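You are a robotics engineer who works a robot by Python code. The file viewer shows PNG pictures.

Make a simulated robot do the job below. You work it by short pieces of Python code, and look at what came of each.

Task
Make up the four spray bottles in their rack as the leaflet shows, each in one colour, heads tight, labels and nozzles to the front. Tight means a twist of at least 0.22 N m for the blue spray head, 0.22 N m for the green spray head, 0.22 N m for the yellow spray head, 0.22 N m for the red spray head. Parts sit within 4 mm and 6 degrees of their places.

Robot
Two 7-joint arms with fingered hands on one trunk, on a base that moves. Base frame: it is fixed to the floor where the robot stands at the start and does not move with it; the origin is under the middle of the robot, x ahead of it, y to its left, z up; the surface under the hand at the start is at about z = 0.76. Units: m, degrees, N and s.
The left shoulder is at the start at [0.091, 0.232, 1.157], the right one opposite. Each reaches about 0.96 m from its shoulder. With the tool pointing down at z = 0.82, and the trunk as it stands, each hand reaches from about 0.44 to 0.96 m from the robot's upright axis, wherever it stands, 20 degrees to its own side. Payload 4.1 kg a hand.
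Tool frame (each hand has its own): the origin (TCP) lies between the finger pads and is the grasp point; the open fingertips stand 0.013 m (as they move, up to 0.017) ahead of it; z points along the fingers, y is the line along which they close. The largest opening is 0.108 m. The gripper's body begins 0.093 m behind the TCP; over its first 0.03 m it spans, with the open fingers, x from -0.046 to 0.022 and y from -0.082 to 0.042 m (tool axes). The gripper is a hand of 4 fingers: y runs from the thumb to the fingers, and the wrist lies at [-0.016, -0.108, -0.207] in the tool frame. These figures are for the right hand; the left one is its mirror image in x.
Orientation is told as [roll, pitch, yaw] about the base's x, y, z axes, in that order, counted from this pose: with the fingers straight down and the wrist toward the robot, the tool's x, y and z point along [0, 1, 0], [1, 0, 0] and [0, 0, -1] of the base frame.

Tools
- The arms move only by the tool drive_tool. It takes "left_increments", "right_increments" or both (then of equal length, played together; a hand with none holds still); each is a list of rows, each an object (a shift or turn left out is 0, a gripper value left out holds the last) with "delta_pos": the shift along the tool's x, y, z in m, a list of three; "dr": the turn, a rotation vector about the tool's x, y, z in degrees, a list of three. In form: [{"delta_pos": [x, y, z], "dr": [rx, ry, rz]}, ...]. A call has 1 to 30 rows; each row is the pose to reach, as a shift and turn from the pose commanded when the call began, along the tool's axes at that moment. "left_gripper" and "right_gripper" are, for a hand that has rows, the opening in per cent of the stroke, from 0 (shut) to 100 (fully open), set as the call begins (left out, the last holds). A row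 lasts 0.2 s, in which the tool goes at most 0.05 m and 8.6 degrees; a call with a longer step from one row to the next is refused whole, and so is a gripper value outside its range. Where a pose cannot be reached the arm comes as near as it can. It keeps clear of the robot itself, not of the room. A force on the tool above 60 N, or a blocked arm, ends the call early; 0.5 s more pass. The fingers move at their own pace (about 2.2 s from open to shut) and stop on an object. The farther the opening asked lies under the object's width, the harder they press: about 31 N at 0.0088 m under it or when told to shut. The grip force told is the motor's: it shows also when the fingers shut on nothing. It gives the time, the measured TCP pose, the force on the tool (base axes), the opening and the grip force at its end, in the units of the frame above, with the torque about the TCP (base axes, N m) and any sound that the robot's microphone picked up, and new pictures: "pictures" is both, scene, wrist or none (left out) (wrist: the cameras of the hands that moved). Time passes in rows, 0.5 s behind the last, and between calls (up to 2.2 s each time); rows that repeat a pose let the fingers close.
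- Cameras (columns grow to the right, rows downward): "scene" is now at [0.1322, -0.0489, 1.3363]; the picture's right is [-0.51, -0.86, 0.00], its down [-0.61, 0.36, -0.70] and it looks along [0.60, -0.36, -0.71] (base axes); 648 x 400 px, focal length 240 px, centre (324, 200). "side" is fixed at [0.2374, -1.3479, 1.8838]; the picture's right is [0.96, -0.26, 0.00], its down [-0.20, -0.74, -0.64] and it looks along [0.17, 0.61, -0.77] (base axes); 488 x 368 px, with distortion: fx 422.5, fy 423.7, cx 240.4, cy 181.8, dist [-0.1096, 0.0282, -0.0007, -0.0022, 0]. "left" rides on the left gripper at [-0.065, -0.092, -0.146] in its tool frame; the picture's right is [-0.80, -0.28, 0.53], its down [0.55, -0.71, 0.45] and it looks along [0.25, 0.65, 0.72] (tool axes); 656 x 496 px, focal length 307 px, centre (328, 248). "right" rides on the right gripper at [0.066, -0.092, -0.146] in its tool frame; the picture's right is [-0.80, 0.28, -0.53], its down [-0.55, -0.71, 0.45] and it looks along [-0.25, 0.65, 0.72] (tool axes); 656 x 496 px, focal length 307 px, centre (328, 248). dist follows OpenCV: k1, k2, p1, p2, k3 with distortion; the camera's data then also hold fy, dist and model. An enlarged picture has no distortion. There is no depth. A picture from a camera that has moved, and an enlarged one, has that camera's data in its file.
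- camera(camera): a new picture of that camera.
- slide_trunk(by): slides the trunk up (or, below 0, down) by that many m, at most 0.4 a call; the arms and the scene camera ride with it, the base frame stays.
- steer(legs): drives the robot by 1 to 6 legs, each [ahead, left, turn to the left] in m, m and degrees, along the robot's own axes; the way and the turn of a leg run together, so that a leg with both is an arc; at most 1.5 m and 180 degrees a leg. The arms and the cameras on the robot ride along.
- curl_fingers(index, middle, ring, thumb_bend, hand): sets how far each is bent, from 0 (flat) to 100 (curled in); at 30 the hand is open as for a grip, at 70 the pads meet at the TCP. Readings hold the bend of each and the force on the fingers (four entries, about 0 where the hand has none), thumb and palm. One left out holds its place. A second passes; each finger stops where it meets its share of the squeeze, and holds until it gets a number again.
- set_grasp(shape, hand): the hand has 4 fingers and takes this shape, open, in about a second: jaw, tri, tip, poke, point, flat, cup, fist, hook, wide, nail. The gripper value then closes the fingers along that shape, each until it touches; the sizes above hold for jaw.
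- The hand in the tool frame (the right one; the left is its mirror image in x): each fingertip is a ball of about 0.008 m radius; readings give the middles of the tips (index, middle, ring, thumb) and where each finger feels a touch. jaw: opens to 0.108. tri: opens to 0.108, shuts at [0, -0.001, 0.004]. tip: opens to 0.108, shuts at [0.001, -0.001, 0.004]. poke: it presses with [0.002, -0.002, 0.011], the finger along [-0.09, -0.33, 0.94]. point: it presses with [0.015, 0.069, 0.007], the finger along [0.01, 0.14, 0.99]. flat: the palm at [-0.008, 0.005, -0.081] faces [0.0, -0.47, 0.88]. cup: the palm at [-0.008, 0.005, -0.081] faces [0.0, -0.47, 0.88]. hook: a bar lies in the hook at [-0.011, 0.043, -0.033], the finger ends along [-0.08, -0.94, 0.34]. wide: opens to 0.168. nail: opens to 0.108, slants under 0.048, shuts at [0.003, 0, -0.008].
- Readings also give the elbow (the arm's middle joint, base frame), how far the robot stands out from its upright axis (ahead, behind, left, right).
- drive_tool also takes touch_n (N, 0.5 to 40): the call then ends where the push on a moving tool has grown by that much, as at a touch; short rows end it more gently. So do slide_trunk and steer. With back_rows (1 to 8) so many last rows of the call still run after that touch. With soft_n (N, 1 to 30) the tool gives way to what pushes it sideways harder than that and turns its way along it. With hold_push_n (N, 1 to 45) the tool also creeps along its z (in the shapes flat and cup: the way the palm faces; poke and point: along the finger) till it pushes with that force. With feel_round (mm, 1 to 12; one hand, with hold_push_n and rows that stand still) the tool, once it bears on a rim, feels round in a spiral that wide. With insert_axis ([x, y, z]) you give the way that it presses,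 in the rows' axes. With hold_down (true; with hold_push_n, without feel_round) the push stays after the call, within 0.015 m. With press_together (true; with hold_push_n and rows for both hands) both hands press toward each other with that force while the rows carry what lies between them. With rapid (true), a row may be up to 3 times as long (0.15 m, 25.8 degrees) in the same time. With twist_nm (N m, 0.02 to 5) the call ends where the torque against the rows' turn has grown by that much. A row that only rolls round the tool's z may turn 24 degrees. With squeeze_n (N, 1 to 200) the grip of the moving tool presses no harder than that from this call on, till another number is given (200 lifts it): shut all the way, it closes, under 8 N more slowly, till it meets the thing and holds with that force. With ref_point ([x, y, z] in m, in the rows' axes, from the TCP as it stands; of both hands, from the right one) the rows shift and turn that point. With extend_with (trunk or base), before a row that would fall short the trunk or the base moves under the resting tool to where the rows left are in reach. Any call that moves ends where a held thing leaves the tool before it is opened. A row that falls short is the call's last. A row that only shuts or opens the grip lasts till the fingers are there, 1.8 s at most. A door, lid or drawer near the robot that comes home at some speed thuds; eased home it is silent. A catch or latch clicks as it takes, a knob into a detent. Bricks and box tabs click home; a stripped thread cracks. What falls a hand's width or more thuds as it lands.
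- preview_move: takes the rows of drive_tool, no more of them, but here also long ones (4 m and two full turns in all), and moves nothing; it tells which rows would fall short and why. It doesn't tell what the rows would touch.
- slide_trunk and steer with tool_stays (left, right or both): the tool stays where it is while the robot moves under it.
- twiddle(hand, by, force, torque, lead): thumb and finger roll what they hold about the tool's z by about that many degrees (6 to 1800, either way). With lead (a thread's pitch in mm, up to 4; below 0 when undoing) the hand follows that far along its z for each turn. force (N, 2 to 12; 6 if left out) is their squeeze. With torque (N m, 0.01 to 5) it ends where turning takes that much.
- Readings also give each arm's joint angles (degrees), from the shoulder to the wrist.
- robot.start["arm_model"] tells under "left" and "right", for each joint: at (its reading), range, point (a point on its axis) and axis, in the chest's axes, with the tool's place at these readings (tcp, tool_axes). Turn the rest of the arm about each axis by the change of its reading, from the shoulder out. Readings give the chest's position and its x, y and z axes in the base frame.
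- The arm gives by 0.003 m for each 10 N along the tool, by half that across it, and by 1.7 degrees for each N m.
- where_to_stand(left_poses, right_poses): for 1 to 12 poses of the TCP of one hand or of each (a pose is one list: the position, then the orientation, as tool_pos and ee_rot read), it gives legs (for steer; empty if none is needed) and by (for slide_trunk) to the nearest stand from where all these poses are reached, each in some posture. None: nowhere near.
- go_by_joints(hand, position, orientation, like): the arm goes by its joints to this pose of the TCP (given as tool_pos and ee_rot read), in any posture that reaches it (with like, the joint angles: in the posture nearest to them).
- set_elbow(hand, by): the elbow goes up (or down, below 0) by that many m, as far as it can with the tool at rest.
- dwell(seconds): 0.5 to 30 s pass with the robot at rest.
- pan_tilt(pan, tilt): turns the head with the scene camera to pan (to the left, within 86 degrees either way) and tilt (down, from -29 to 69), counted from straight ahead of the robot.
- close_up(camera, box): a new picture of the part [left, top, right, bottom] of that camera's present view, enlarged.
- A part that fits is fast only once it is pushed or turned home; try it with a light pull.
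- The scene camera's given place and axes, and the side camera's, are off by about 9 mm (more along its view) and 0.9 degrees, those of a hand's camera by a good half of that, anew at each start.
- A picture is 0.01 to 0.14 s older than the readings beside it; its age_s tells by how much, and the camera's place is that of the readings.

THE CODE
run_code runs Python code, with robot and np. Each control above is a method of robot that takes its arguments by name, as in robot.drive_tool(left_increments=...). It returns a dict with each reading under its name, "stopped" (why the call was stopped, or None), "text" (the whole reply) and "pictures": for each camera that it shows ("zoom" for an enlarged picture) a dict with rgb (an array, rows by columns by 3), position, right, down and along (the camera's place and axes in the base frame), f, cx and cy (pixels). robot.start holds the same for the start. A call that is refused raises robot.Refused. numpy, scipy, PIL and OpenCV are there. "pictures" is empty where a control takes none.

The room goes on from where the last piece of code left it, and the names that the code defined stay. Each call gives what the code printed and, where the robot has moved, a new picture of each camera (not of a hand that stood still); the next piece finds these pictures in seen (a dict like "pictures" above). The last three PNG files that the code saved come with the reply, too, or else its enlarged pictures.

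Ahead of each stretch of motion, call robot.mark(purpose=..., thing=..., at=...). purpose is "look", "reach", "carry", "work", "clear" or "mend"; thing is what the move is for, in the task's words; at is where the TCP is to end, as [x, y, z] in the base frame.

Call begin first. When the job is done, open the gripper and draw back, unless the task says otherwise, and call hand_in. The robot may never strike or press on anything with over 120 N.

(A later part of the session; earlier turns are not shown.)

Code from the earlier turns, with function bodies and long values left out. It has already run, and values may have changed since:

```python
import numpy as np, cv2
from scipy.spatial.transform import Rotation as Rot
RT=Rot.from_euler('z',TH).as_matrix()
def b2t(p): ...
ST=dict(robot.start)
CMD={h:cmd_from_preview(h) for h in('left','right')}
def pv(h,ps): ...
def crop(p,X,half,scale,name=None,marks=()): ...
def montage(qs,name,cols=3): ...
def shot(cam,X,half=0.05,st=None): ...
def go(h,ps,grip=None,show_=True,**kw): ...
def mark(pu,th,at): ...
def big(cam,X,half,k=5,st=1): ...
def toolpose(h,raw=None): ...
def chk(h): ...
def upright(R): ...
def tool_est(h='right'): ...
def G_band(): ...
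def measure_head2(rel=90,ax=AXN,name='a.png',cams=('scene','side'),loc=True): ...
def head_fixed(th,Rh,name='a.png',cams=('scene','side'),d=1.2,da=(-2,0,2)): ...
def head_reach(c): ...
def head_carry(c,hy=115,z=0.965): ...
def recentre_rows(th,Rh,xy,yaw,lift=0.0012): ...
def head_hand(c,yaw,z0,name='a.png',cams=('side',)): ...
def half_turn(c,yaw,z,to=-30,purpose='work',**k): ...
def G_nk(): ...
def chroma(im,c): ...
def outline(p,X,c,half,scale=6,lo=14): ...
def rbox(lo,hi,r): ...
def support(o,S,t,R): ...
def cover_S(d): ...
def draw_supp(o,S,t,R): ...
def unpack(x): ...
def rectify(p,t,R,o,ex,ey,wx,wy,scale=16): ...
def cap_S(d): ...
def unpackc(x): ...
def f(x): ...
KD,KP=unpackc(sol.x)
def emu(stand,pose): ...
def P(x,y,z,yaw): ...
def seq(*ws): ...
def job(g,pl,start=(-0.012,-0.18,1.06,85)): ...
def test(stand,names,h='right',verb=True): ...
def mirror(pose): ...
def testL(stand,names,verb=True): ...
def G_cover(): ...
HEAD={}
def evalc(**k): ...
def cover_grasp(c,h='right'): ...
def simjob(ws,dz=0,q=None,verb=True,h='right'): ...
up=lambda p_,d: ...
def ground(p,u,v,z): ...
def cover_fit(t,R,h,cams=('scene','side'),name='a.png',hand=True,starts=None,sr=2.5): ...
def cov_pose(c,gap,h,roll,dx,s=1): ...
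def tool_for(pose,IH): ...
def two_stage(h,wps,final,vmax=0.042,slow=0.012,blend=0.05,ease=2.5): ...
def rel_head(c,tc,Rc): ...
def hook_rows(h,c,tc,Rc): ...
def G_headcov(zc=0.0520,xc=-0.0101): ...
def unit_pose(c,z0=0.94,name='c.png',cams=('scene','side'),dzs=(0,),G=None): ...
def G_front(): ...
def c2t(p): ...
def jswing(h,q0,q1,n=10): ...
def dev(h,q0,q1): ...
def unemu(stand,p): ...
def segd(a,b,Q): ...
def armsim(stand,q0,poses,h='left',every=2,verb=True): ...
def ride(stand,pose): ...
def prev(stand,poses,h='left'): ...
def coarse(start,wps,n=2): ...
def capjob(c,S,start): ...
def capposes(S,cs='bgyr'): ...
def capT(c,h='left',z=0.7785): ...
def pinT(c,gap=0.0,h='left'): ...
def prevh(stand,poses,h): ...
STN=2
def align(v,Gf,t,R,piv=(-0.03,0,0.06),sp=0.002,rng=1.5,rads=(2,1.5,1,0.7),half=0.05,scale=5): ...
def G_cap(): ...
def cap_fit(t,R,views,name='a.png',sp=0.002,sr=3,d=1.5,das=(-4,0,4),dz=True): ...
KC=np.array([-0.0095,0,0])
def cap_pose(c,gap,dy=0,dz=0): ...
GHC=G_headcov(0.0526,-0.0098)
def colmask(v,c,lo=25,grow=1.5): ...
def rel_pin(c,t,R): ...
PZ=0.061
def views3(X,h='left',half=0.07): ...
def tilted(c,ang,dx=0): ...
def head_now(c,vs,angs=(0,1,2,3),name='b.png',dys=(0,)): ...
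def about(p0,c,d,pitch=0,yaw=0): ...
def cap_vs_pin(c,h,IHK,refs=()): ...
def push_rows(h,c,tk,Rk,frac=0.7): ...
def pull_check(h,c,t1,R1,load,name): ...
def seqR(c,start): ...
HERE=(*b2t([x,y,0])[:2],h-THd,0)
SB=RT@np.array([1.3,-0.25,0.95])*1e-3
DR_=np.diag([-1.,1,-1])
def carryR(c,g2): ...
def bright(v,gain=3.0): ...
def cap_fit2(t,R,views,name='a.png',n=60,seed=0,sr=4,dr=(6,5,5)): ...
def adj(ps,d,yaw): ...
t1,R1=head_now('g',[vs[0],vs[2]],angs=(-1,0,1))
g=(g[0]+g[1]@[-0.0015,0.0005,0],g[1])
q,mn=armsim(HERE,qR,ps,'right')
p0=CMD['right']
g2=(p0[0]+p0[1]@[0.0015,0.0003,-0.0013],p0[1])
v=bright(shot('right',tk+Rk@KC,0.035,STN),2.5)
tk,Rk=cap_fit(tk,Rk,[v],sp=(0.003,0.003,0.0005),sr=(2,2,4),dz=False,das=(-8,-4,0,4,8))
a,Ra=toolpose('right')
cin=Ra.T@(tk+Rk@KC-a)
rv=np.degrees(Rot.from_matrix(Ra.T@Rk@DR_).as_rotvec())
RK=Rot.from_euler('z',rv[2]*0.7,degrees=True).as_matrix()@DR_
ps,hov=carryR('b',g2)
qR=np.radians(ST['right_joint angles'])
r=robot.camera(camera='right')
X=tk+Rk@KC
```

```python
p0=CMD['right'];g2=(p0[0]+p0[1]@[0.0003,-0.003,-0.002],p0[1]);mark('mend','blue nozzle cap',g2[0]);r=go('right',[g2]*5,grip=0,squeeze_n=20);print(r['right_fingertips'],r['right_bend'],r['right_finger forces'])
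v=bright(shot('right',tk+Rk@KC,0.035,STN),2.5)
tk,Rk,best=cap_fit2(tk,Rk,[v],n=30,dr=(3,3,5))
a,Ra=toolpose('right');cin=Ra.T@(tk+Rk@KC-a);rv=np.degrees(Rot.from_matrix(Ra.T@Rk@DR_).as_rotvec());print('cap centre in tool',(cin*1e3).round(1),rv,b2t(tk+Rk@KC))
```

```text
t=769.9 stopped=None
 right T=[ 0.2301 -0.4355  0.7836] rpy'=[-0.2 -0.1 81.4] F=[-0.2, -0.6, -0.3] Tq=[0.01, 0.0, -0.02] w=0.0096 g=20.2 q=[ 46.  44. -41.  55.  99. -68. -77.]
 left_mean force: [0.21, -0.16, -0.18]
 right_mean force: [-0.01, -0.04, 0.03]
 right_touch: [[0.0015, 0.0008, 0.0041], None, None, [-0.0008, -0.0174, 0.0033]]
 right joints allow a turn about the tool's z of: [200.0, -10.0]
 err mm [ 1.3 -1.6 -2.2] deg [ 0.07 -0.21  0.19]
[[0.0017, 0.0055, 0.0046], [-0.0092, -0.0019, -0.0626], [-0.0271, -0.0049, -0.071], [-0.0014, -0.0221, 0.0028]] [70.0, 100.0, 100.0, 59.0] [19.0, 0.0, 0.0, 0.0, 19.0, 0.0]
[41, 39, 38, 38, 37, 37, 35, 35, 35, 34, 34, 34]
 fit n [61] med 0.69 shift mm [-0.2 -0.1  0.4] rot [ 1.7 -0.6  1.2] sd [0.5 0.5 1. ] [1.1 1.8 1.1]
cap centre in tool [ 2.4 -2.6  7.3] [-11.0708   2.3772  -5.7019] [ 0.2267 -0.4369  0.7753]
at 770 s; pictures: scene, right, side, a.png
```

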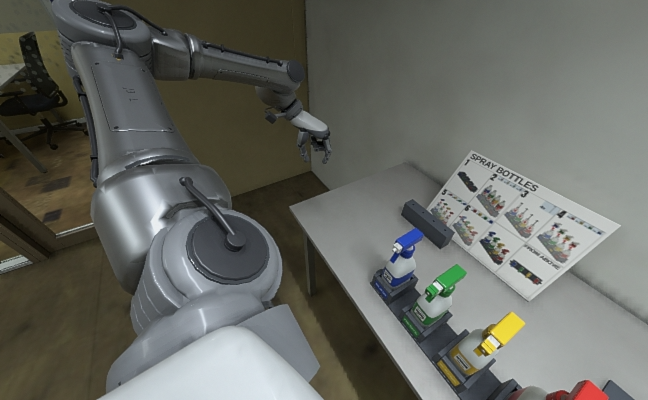

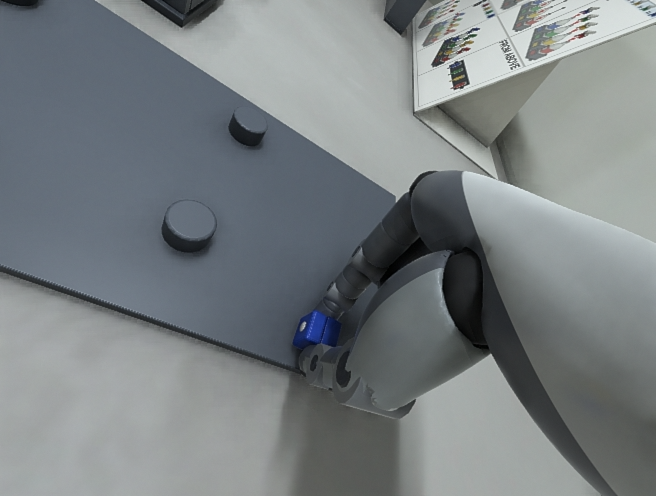

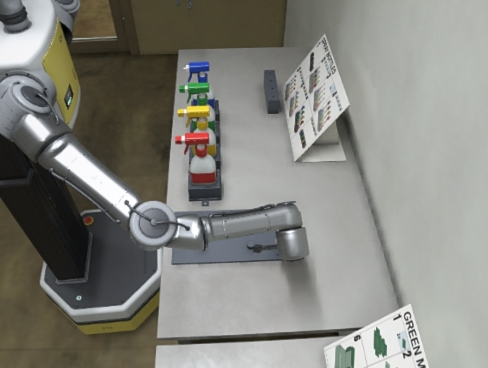

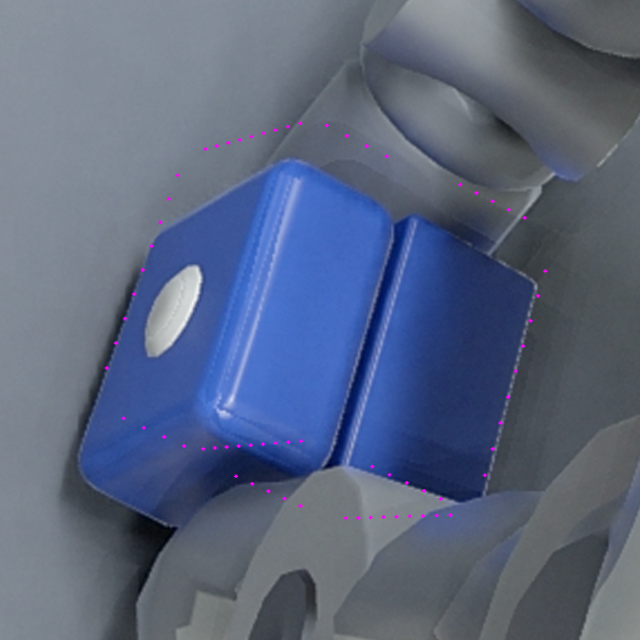

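```python
a,Ra=toolpose('right');RK=Rot.from_euler('z',-3,degrees=True).as_matrix()@DR_;t0_=a+Ra@(np.array([0.002,-0.0075,0.008])-RK@KC)
v=bright(shot('right',t0_+Ra@RK@KC,0.035,STN),2.5)
tk,Rk,best=cap_fit2(t0_,Ra@RK,[v],n=50,dr=(3,3,5))
cin=Ra.T@(tk+Rk@KC-a);rv=np.degrees(Rot.from_matrix(Ra.T@Rk@DR_).as_rotvec());print('cap centre in tool',(cin*1e3).round(1),rv,b2t(tk+Rk@KC));chk('right')
```

```text
[51, 51, 51, 51, 51, 50, 50, 50, 49, 49, 49, 48]
 fit n [53] med 0.22 shift mm [-0.1 -0.2  0.2] rot [-0.2 -0.2  0.2] sd [0.4 0.4 0.9] [1.5 1.5 1.3]
cap centre in tool [ 2.3 -6.8  7.4] [ 1.3981  1.0484 -1.6352] [ 0.2261 -0.441   0.7752]
 cam-cmd [ 0.6 -0.8 -3.2] [-0.13 -0.21  0.22] read-cmd [ 1.3 -1.6 -2.2] [ 0.07 -0.21  0.19]
at 770 s; pictures: a.png
```

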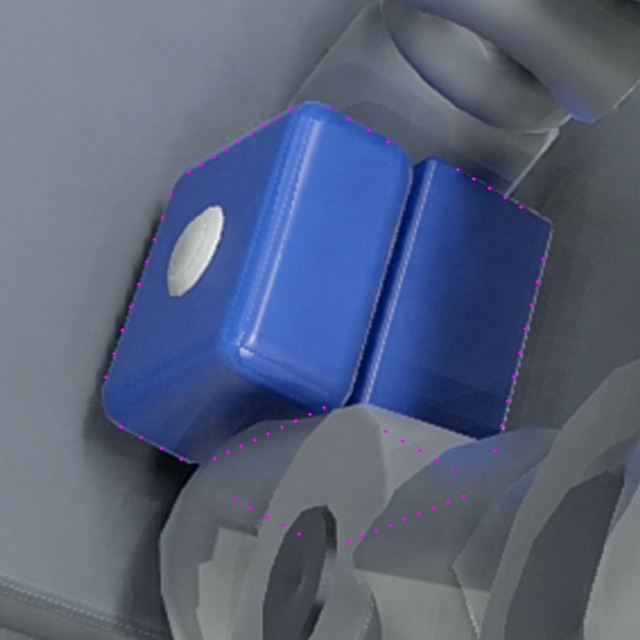

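```python
RK=Rot.from_euler('z',-1.6,degrees=True).as_matrix()@DR_;IHK=(np.array([0.0023,-0.0068,0.0074])-RK@KC+[0,0,0.0015],RK)
ps,hov=carryR('b',g2);IHK=(IHK[0]-[0,0,0.0015],RK)
if pv('right',ps):
    mark('carry','blue nozzle cap',hov[0]);r=go('right',ps);chk('right');print(r['right_fingertips'])
    th,Rh=HEAD['b'];Ru=upright(Rh);X2=th+Rh@[-0.03,0,0.05]
    vs=[shot('right',X2,0.07,STN),big('scene',X2,0.07,6,STN),big('side',X2,0.07,6,STN)]
    o=[align(v,GHC,th,Ru,piv=(-0.02,0,0.05),half=0.065,scale=4.5) for v in vs];montage([x[1] for x in o],'b.png');va=[x[0] for x in o]
    a,Ra=tool_est('right');t,R=a+Ra@IHK[0],Ra@IHK[1];rel_pin('b',t,R)
    hv=shot('right',t+R@KC,0.03,STN);hv['position']=va[0]['position'];hv=bright(hv,3)
    tk,Rk,best=cap_fit2(t,R,[hv],n=40,dr=(3,3,4));rel_pin('b',tk,Rk)
```

```text
[-0.0774  0.184   1.0099] [ 0.      0.     91.2881]
27 rows: every row is in reach
t=775.8 stopped=None
 right T=[-0.0769  0.184   1.0091] rpy'=[ 0.1  0.  91.2] F=[0.7, 0.6, -0.8] Tq=[0.0, -0.03, 0.04] w=0.0092 g=19.2 q=[ 72.   7. -69. 106.  59. -66.  22.]
 right_touch: [[0.0022, 0.0022, 0.0042], None, None, [-0.0006, -0.0158, 0.0033]]
 right joints allow a turn about the tool's z of: [140.0, -110.0]
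 err mm [ 0.6  0.1 -0.8] deg [-0.   0.1 -0.1]
 cam-cmd [-0.2 -0.8 -0.7] [-0.08  0.1  -0.01] read-cmd [ 0.6  0.1 -0.8] [-0.   0.1 -0.1]
[[0.0018, 0.0061, 0.004], [-0.0092, -0.0019, -0.0626], [-0.0271, -0.0049, -0.071], [-0.0014, -0.0221, 0.0028]]
 align right [-0.9 -1.4  1.3] [36, 35, 35, 35, 35]
 align scene [ 1.  -0.9  0.4] [41, 40, 40, 40, 16]
 align side [ 0.  -0.3 -0.4] [107, 107, 107, 106, 106]
 socket rel. pin root mm [-14.9  -0.4   0.9] rot [-0.   0.1 -0. ]
[53, 52, 52, 52, 51, 51, 51, 51, 51, 51, 50, 50]
 fit n [64] med 0.23 shift mm [ 0.3  0.4 -0.7] rot [-1.3  0.8 -0.4] sd [0.3 0.5 0.8] [1.3 1.3 1. ]
 socket rel. pin root mm [-13.8   1.5  -0.6] rot [-2.6  1.4  1.6]
at 776 s; pictures: scene, right, side, b.png, a.png
```

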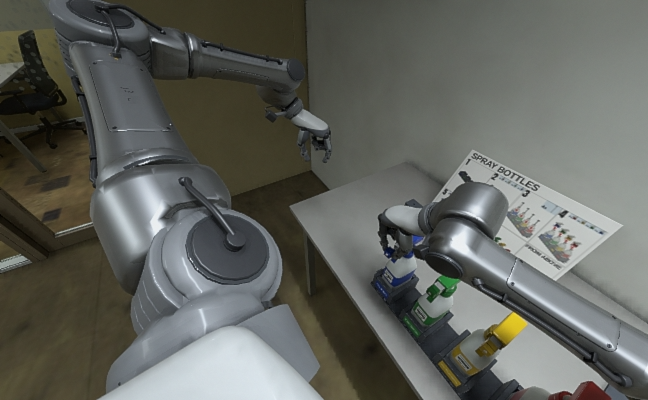

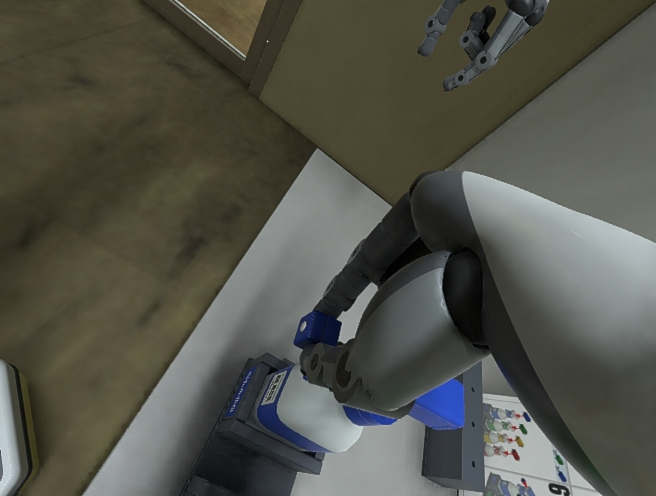

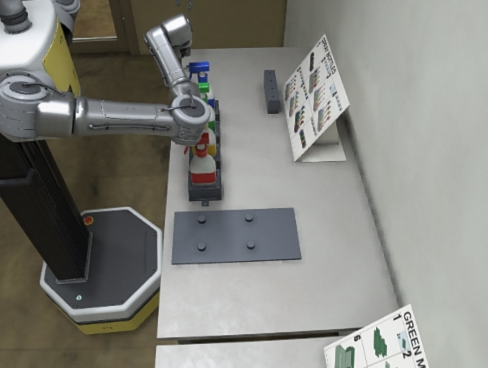

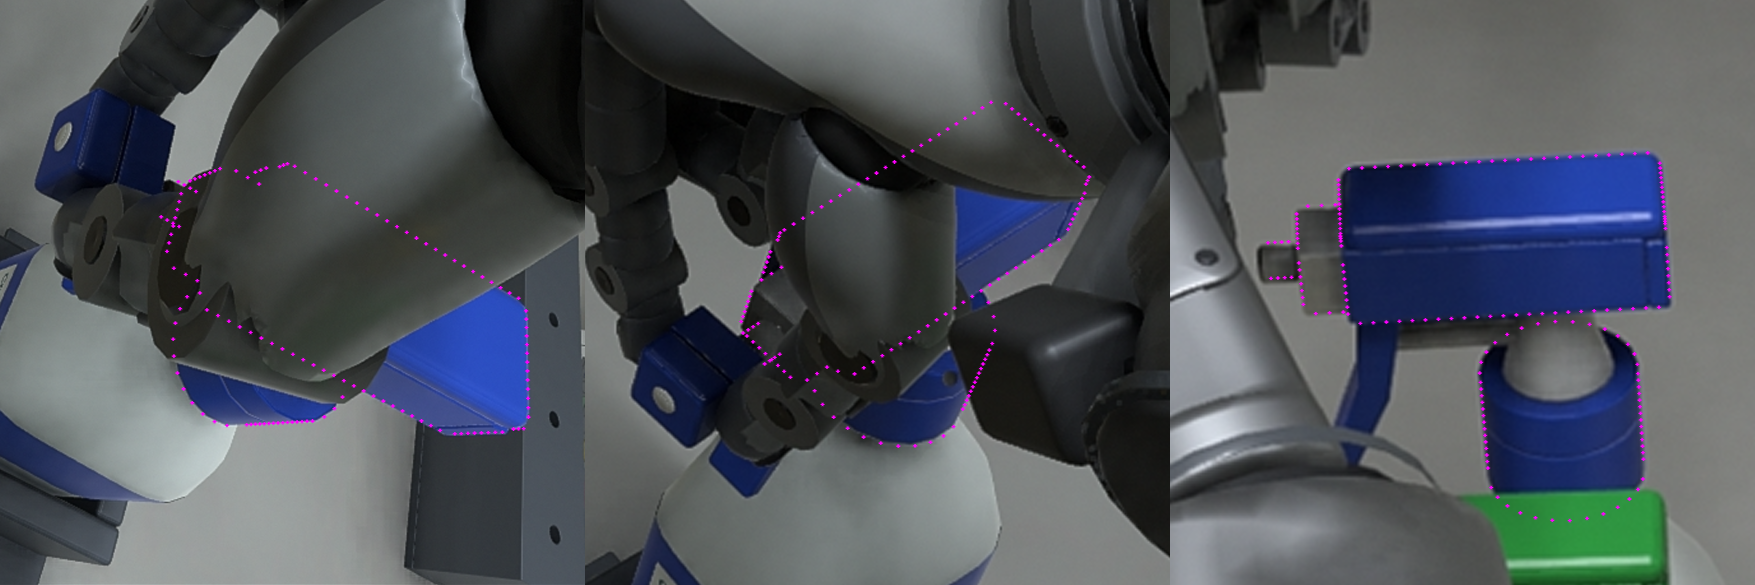

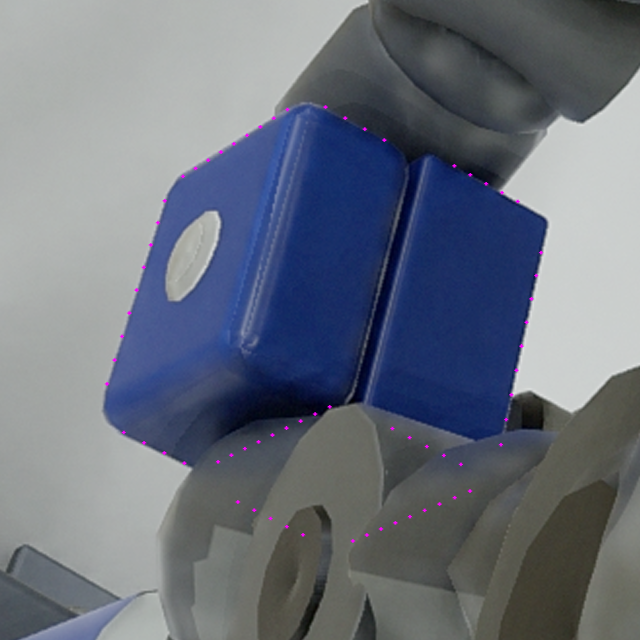

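```python
tk=th+Ru@np.array([-0.0549-0.0143,0.001,PZ+0.0]);Rk=Ru@Rot.from_euler('xyz',[-1.2,1.0,0.3],degrees=True).as_matrix()
PUSH=[(12.5,0.3),(11,0.3),(9.5,0.3),(8,0.4),(6,0.9),(4,1.8),(2,2.7),(0,3.6),(-2,4.3),(-4,4.6),(-6,4.8),(-8,4.9),(-10,5.0),(-12,5.2),(-13.5,5.4),(-15,5.6),(-16.5,5.7),(-17.5,5.8)]
ps=push_rows('right','b',tk,Rk)
mark('work','blue nozzle cap',ps[-3][0]);r=go('right',ps,touch_n=14);print(r.get('heard'));chk('right')
X=th+Rh@[-0.05,0,0.063];vs=views3(X,'right')
montage([crop(bright(v,2.5),X,0.035,8) for v in vs],'a.png')
t1,R1=head_now('b',[vs[0],vs[2]],angs=(1.5,2,2.5,3,3.5,4),dys=(0,1.5))
```

```text
t=779.7 stopped=stopped in row 17 (right hand): the force on the tool changed by as much as was asked; the commanded pose now lies on the row's line, as far along as the tool got
 right T=[-0.057   0.1867  1.0127] rpy'=[ 1.7 -0.8 91.5] F=[-5.6, 1.0, -0.7] Tq=[0.04, 0.09, 0.0] w=0.0089 g=19.5 q=[ 73.   8. -67. 102.  63. -64.  18.]
 right_touch: [[0.0023, 0.0023, 0.0042], None, None, [-0.0001, -0.0161, 0.0026]]
 right joints allow a turn about the tool's z of: [140.0, -100.0]
 stopped in row 17 (right hand): the force on the tool changed by as much as was asked; the commanded pose now lies on the row's line, as far along as the tool got
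 err mm [-11.6   2.2  -3.3] deg [0.   0.27 0.46]
None
 cam-cmd [-2.9  1.7  0.8] [0.07 0.32 0.53] read-cmd [-2.4  2.6 -0.6] [-0.    0.28  0.46]
[127, 120, 112, 67, 65, 64, 56, 48, 48, 43, 40, 39]
 fit n [49, 126] med 0.42 shift mm [-0.   0.6 -0.5] rot [-0.7  0.1  0.6] sd [0.1 0.1 0.2] [0.2 0.2 0.3]
head [0.0092 0.187  0.9422] [-0.65  3.96  5.27]
at 780 s; pictures: scene, right, side, a.png, b.png
```

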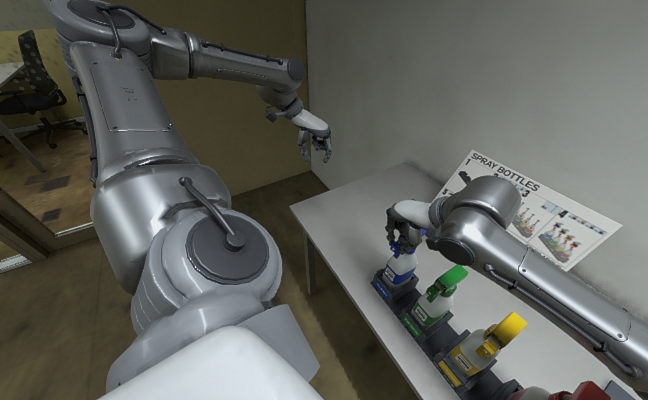

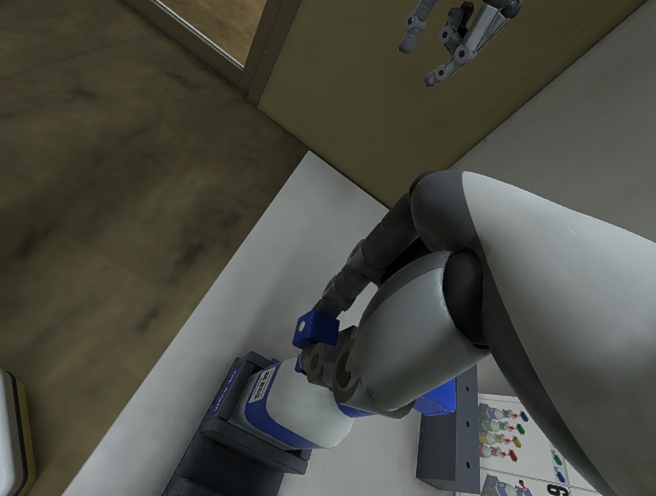

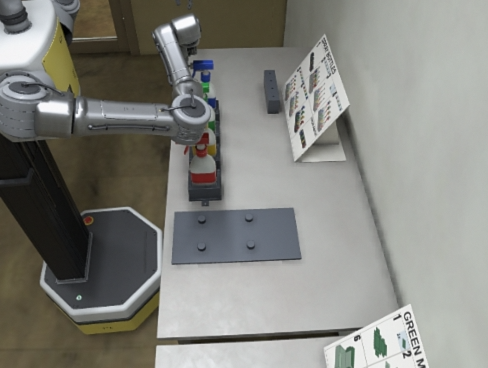

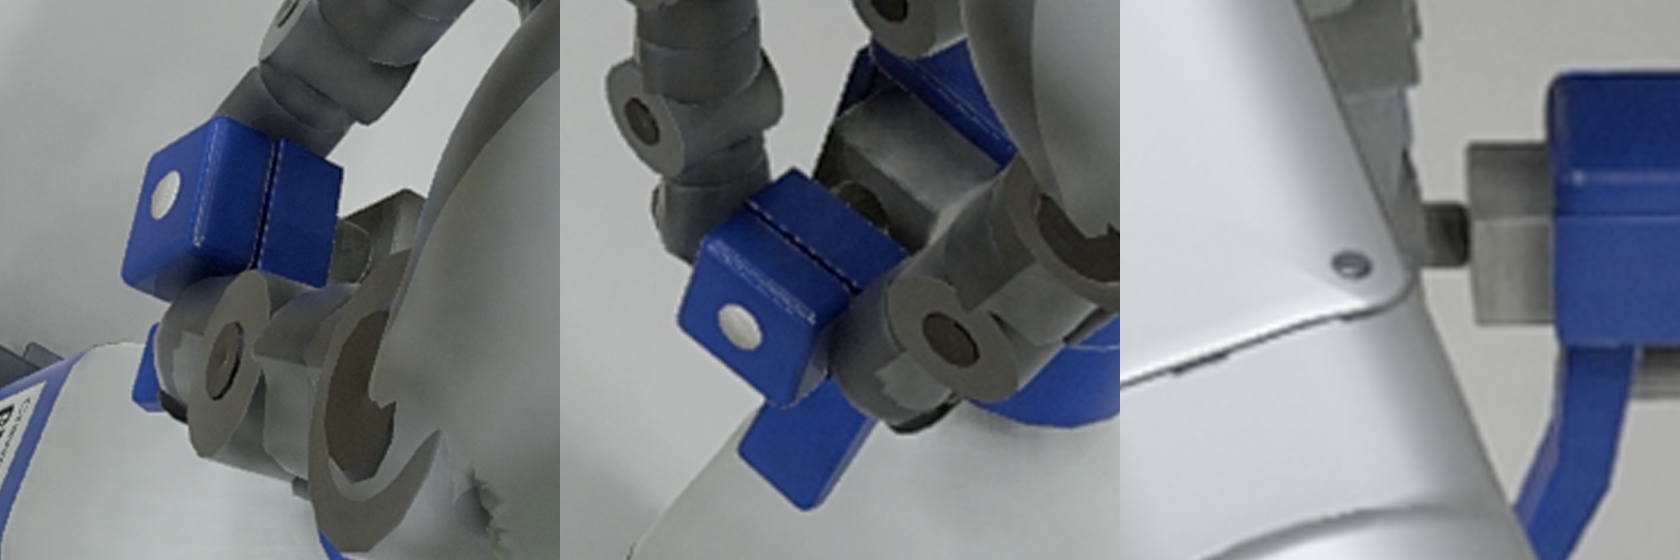

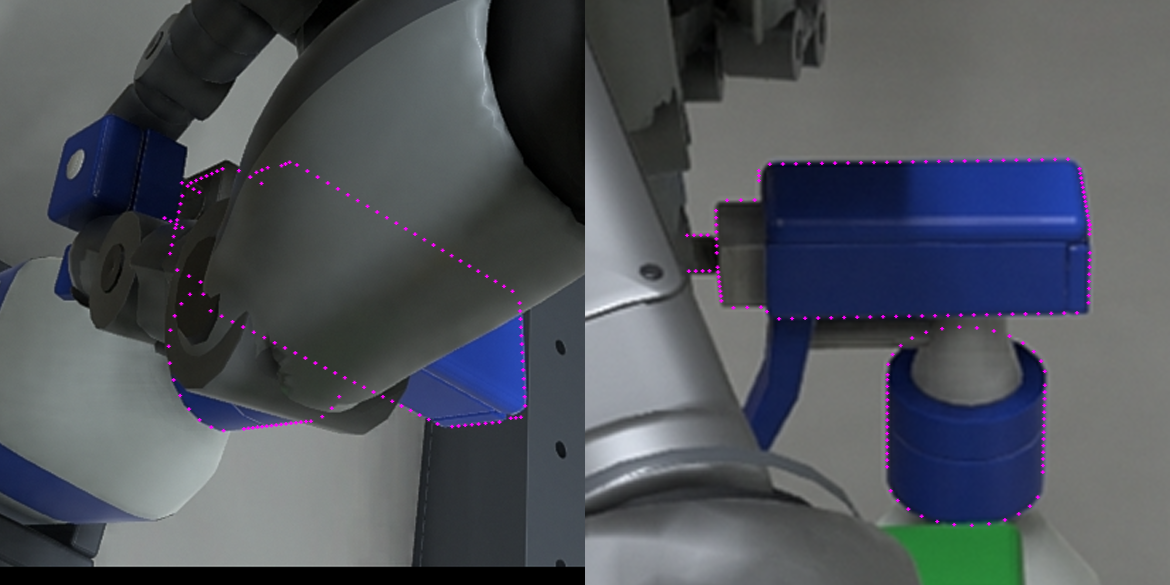

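```python
a,Ra=tool_est('right');t,R=a+Ra@IHK[0],Ra@IHK[1];Xc=t+R@KC
hv=bright(shot('right',Xc+[0.008,0,0],0.035,STN),3);sc=big('scene',Xc,0.05,6,STN);sc['position']=sc['position']-SB;sc=bright(sc,3)
def rel_now(t,R,t1,R1):print(' rel',((R1.T@(t-t1)-[-0.0549,0,PZ])*1e3).round(1),Rot.from_matrix(R1.T@R).as_euler('xyz',degrees=True).round(1))
rel_now(t,R,t1,R1);fits=[]
for v in(hv,sc):
    t_,R_,best=cap_fit2(t,R,[v],name=None,n=50,dr=(3,6,4),sr=6);rel_now(t_,R_,t1,R1);ray=t_-v['position'];ray/=np.linalg.norm(ray);print((R1.T@ray).round(2));fits.append((t_,R_))
def pinmarks(t1,R1):
    an=np.linspace(0,2*np.pi,20,endpoint=False)
    return [t1+R1@[-0.0549-x,rr*np.cos(a_),PZ+rr*np.sin(a_)] for x,rr in((0,0.0038),(0.0078,0.0038)) for a_ in an]+[t1+R1@[-0.0549,y,z] for y in(-0.0089,0.0089) for z in np.linspace(0.0527,0.0685,12)]+[t1+R1@[-0.0549,y,z] for z in(0.0527,0.0685) for y in np.linspace(-0.0089,0.0089,12)]+[t1+R1@[x,0.0089,0.0685] for x in np.linspace(-0.0549,-0.0452,8)]
def capmarks(t_,R_):return [t_+R_@[0,y,0.009] for y in np.linspace(-0.009,0.009,12)]+[t_+R_@[x,y,0.009] for y in(-0.009,0.009) for x in np.linspace(-0.01,0,7)]
Xp=t1+R1@[-0.063,0,PZ]
montage([crop(v,Xp,0.02,20,marks=[pinmarks(t1,R1),capmarks(*f)]) for v,f in zip((hv,sc),fits)],'a.png',2)
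```

```text
rel [-8.6 -2.8 -1.7] [ 1.7 -2.3 -2.3]
[57, 57, 56, 56, 56, 55, 55, 54, 54, 53, 53, 53]
 fit n [65] med 0.18 shift mm [-0.  -0.1  0.1] rot [-0.6 -0.4 -0.1] sd [0.3 0.5 0.8] [1.6 1.5 1. ]
 rel [-10.1  -1.7  -0.9] [-1.1 -0.3  2.6]
[ 0.45  0.42 -0.79]
[69, 68, 68, 68, 67, 67, 67, 67, 67, 67, 65, 65]
 fit n [92] med 0.56 shift mm [ 0.1  0.1 -0.1] rot [ 0.3 -0.2  0.5] sd [1.  0.6 1.4] [1.1 1.7 1. ]
 rel [-8.5 -1.1 -3.1] [-0.4  6.4  5.4]
[ 0.62  0.3  -0.72]
at 780 s; pictures: a.png
```

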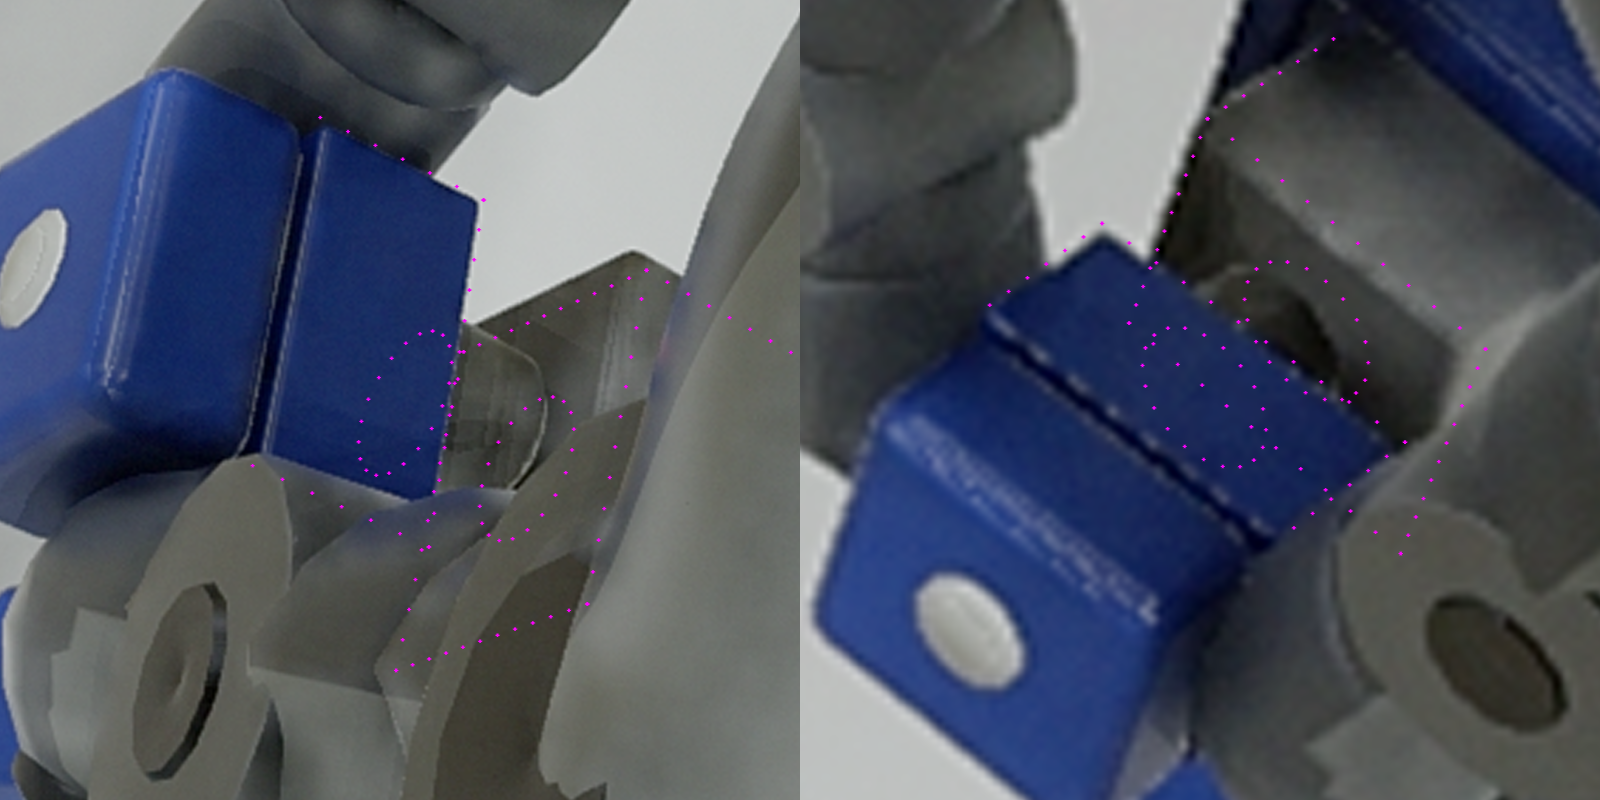

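```python
p0=CMD['right'];cc=p0[0]+p0[1]@[0.002,-0.007,0.0074]
way=[(-1.2,1.5,1.2),(-1.3,3.0,2.2),(-0.5,3.4,2.3),(1,3.4,2.2),(3,3.2,2.0),(5,2.9,1.8),(7,2.6,1.7),(9,2.3,1.7),(10.5,2.1,1.8),(12,2.0,1.9),(13.3,2.0,2.0),(14.3,2.0,2.0)]
ps=[about(p0,cc,d,0,min(1.0,0.4*i)) for i,d in enumerate(way)]
mark('mend','blue nozzle cap',ps[-2][0]);r=go('right',ps,touch_n=9);print(r.get('heard'));chk('right')
X=th+Rh@[-0.05,0,0.063];vs=views3(X,'right')
montage([crop(bright(v,2.5),X,0.035,8) for v in vs],'a.png')
t1,R1=head_now('b',[vs[0],vs[2]],angs=(3,3.5,4),dys=(0,2,4,6))
```

```text
t=781.8 stopped=stopped in row 8 (right hand): the force on the tool changed by as much as was asked; the commanded pose now lies on the row's line, as far along as the tool got
 right T=[-0.0568  0.188   1.0158] rpy'=[ 2.1 -1.  92.2] F=[-5.8, 0.9, -0.9] Tq=[0.01, 0.01, -0.02] w=0.0094 g=20.0 q=[ 73.   7. -67. 101.  64. -64.  17.]
 right_touch: [[0.0011, 0.0021, 0.0037], None, None, [0.0006, -0.016, 0.0037]]
 right joints allow a turn about the tool's z of: [140.0, -100.0]
 stopped in row 8 (right hand): the force on the tool changed by as much as was asked; the commanded pose now lies on the row's line, as far along as the tool got
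 err mm [-16.3   1.9   0.5] deg [0.18 0.69 0.16]
None
 cam-cmd [-1.1 -0.5  0.6] [0.05 0.71 0.16] read-cmd [-2.7  0.6  1. ] [0.18 0.69 0.16]
[145, 145, 145, 144, 143, 134, 76, 74, 67, 67, 64, 62]
 fit n [57, 126] med 0.37 shift mm [-0. -0. -0.] rot [-0.2  0.   0.1] sd [0.1 0.1 0.2] [0.2 0.2 0.2]
head [0.0097 0.1863 0.9436] [-1.37  3.98  4.79]
at 782 s; pictures: scene, side, a.png, b.png
```

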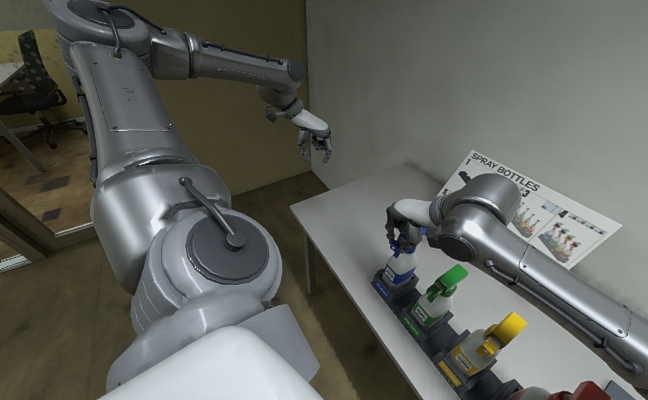

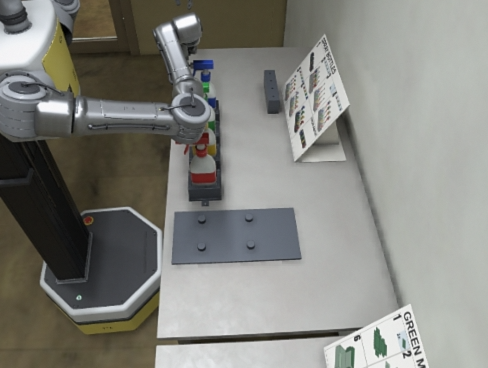

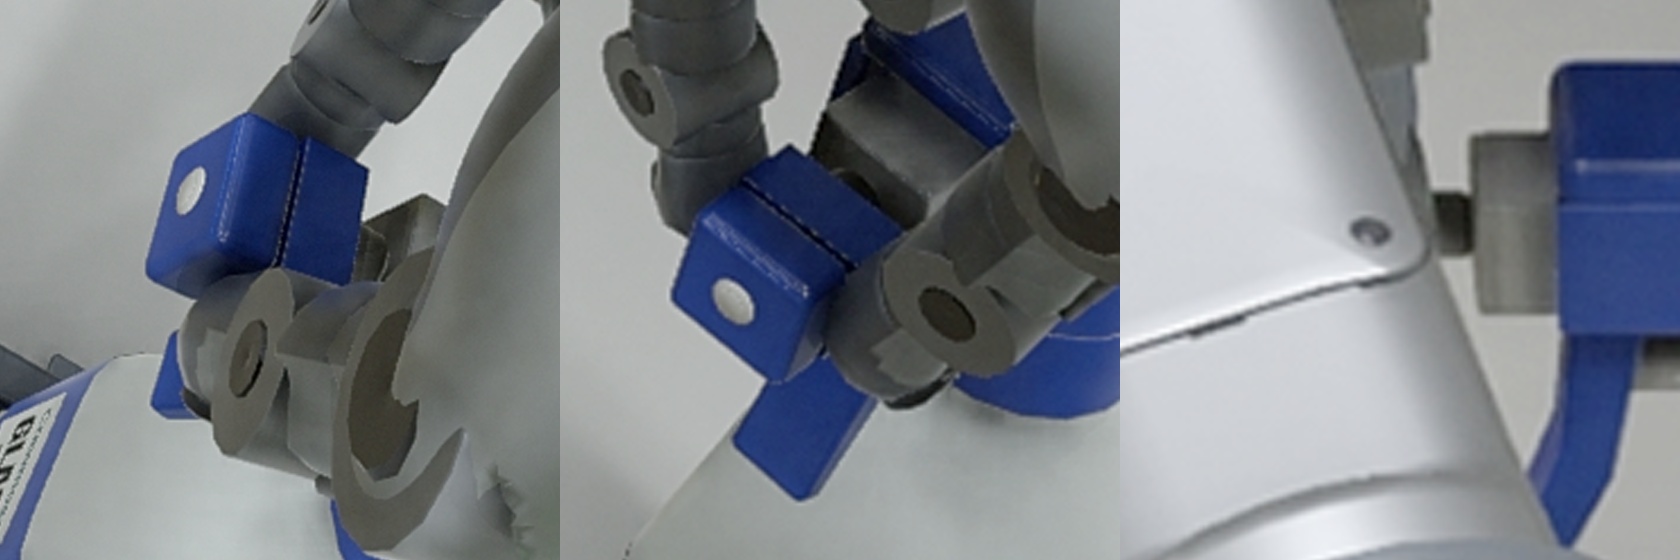

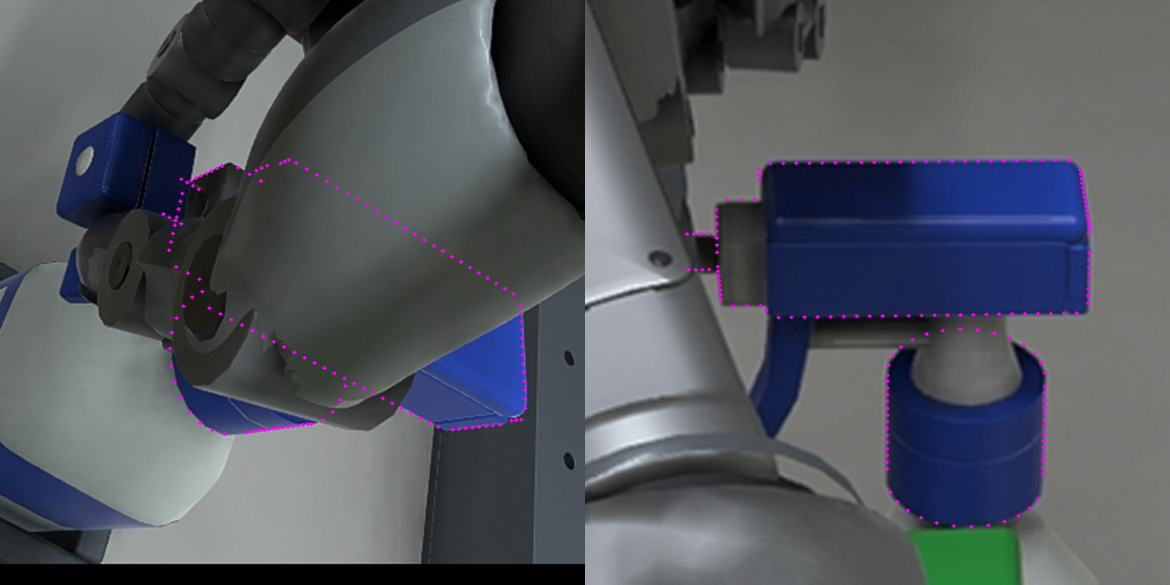

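```python
def close_look(t1,R1,name='a.png'):
    a,Ra=tool_est('right');t,R=a+Ra@IHK[0],Ra@IHK[1];Xc=t+R@KC
    hv=bright(shot('right',Xc+[0.008,0,0],0.035,STN),3);sc=big('scene',Xc,0.05,6,STN);sc['position']=sc['position']-SB;sc=bright(sc,3)
    rel_now(t,R,t1,R1);fits=[]
    for v in(hv,sc):
        t_,R_,best=cap_fit2(t,R,[v],name=None,n=50,dr=(3,6,4),sr=6);rel_now(t_,R_,t1,R1);fits.append((t_,R_))
    Xp=t1+R1@[-0.063,0,PZ]
    montage([crop(v,Xp,0.02,20,marks=[pinmarks(t1,R1),capmarks(*f)]) for v,f in zip((hv,sc),fits)],name,2)
    montage([crop(v,Xp,0.025,16) for v in(hv,sc)],'b.png',2);return hv,sc,fits
hv,sc,fits=close_look(t1,R1)
```

```text
rel [-7.6 -1.7 -1.1] [ 2.4 -2.  -1.1]
[55, 55, 54, 54, 54, 54, 54, 54, 53, 53, 53, 53]
 fit n [66] med 0.35 shift mm [ 0.2  0.3 -0.5] rot [-3.1  1.3  0.4] sd [0.3 0.5 0.8] [1.5 1.5 1.1]
 rel [-7.7 -0.8 -1.7] [-3.3  1.6  2.4]
[71, 70, 70, 70, 70, 70, 70, 69, 69, 69, 69, 68]
 fit n [90] med 0.43 shift mm [-0.   0.   0.1] rot [0.6 0.1 0.7] sd [1.  0.6 1.4] [1.2 1.7 1.1]
 rel [-8.5  0.2 -1.7] [0.1 2.1 4.8]
at 782 s; pictures: a.png, b.png
```

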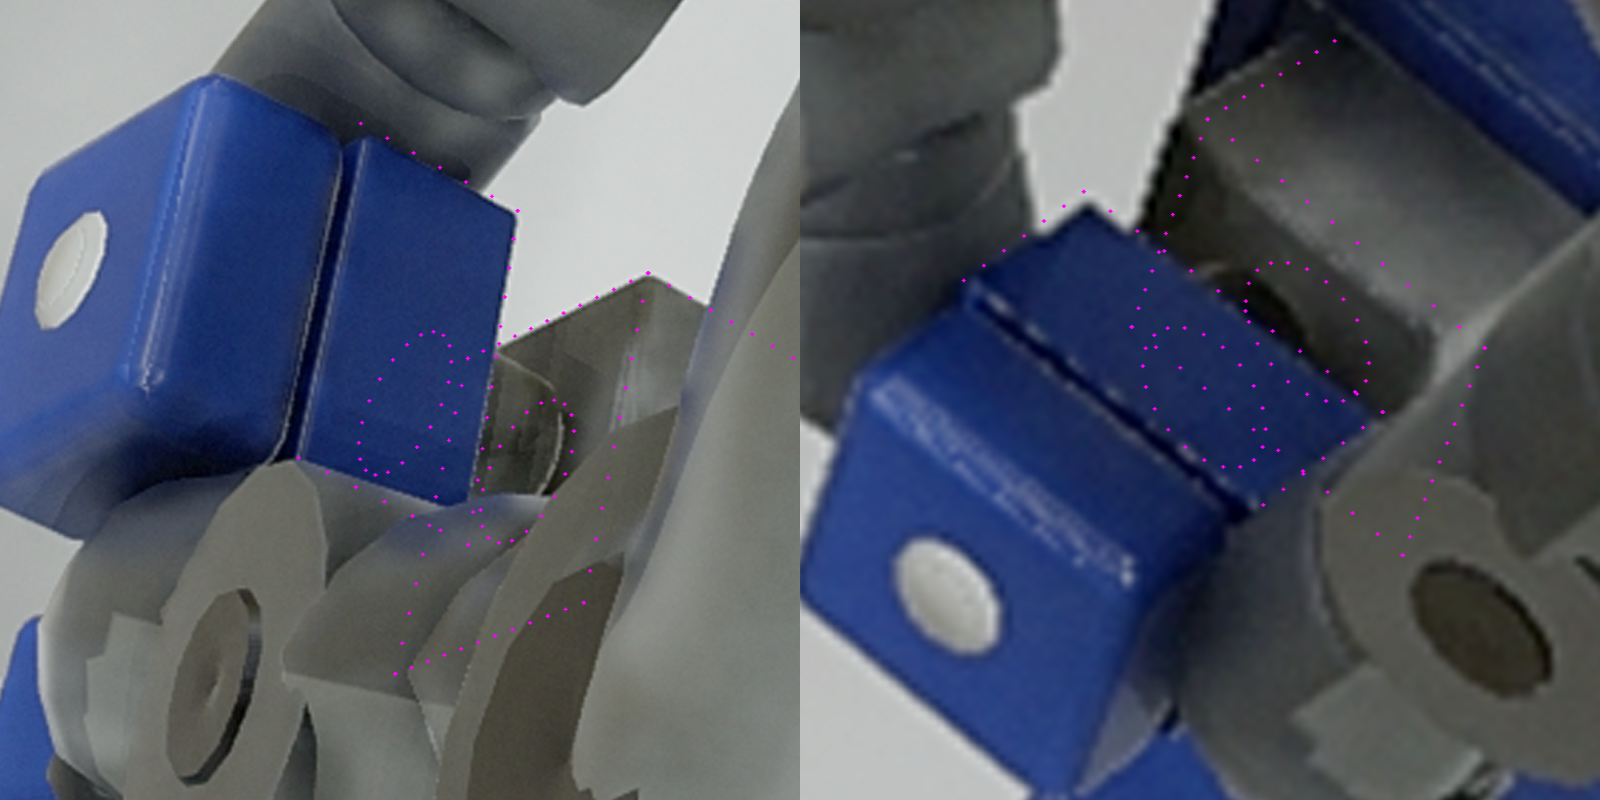

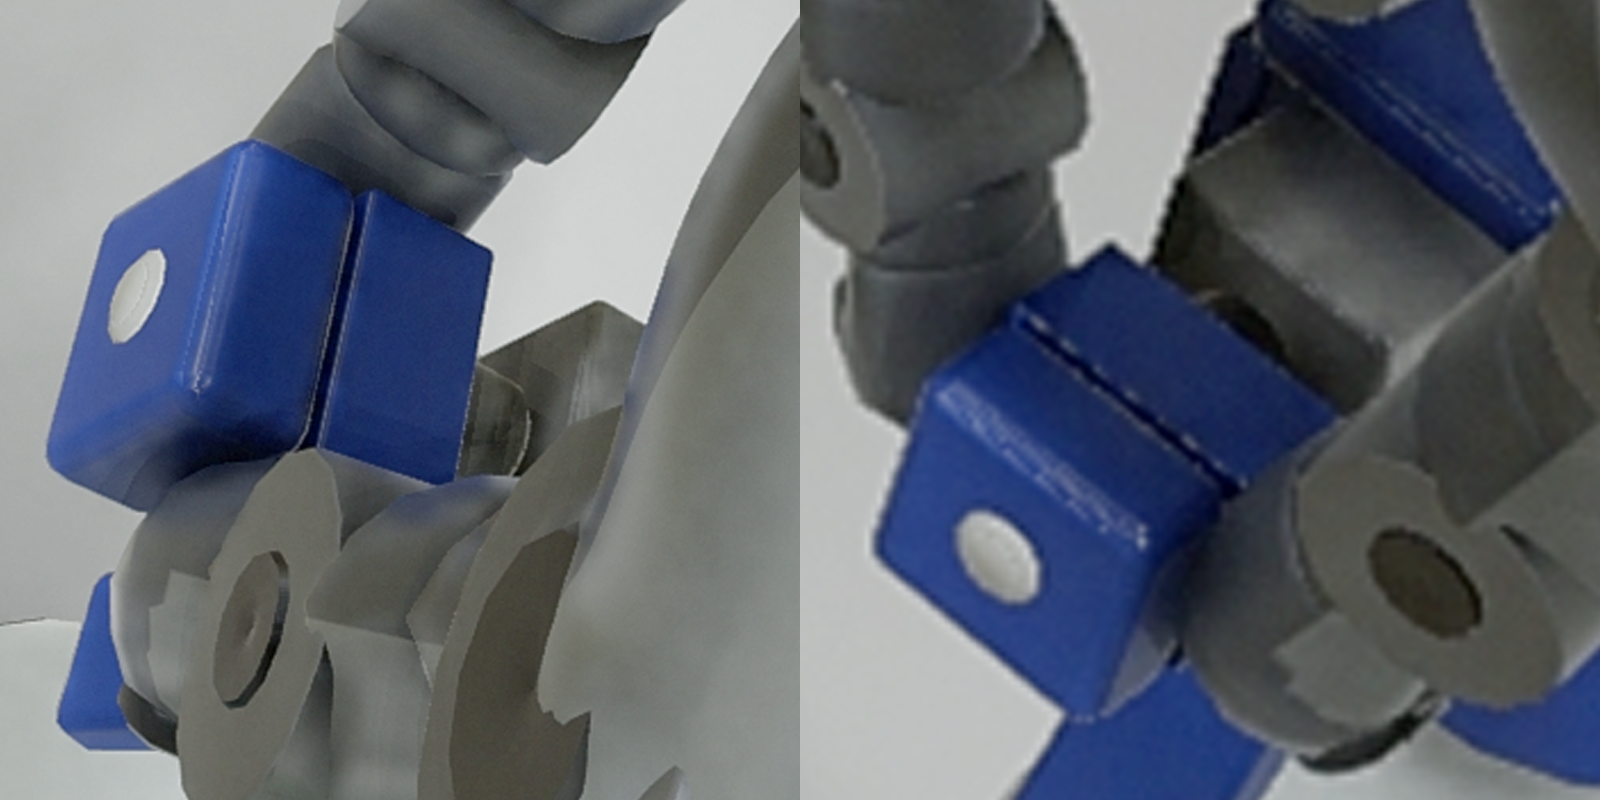

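```python
p0=CMD['right'];cc=p0[0]+p0[1]@[0.002,-0.007,0.0074]
way=[(-0.5,1.2,0),(-0.5,2.3,0),(-0.3,3.3,0),(0,4.2,0),(0.5,5.0,0),(1.2,5.3,0),(2,5.0,0)]
ps=[about(p0,cc,d) for d in way]
mark('mend','blue nozzle cap',ps[-1][0]);r=go('right',ps);print(r.get('heard'));chk('right')
vs=views3(X,'right');t1,R1=head_now('b',[vs[0],vs[2]],angs=(3,3.5,4),dys=(4,6,8),name='c.png')
hv,sc,fits=close_look(t1,R1)
```

```text
t=783.7 stopped=None
 right T=[-0.0526  0.1928  1.0145] rpy'=[ 1.7 -0.9 92.3] F=[-4.9, -0.1, -0.1] Tq=[-0.02, 0.04, -0.06] w=0.0093 g=19.9 q=[ 74.   6. -67. 100.  64. -64.  16.]
 right_touch: [[0.001, 0.0007, 0.0042], None, None, [-0.0016, -0.0175, 0.0032]]
 right joints allow a turn about the tool's z of: [140.0, -90.0]
 err mm [-0.5  0.4 -0.3] deg [0.1  0.29 0.25]
None
 cam-cmd [-2.1  0.2 -0.4] [-0.15  0.38  0.25] read-cmd [-0.5  0.4 -0.3] [0.1  0.29 0.25]
[144, 143, 143, 123, 86, 83, 82, 80, 68]
 fit n [53, 125] med 0.39 shift mm [ 0.  0. -0.] rot [-0.3  0.1  0. ] sd [0.1 0.1 0.2] [0.2 0.2 0.3]
head [0.009  0.1888 0.9424] [-2.18  3.87  4.09]
 rel [-4.4 -0.7 -0.4] [ 3.  -2.2 -0.3]
[57, 56, 56, 56, 55, 55, 54, 54, 54, 54, 53, 52]
 fit n [66] med 0.20 shift mm [ 0.1  0.  -0.1] rot [-1.5  0.4 -0.1] sd [0.3 0.5 0.8] [1.7 1.6 1. ]
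 rel [-5.8 -0.2 -1.2] [-0.4  4.2  2.6]
[72, 72, 71, 71, 70, 70, 69, 68, 68, 67, 67, 66]
 fit n [87] med 0.30 shift mm [ 0.1  0.2 -0.1] rot [1.7 0.1 1.6] sd [1.  0.6 1.4] [1.2 1.7 1.2]
 rel [-4.2  0.4 -2.1] [0.8 3.9 4.2]
at 784 s; pictures: scene, right, side, c.png, a.png, b.png
```

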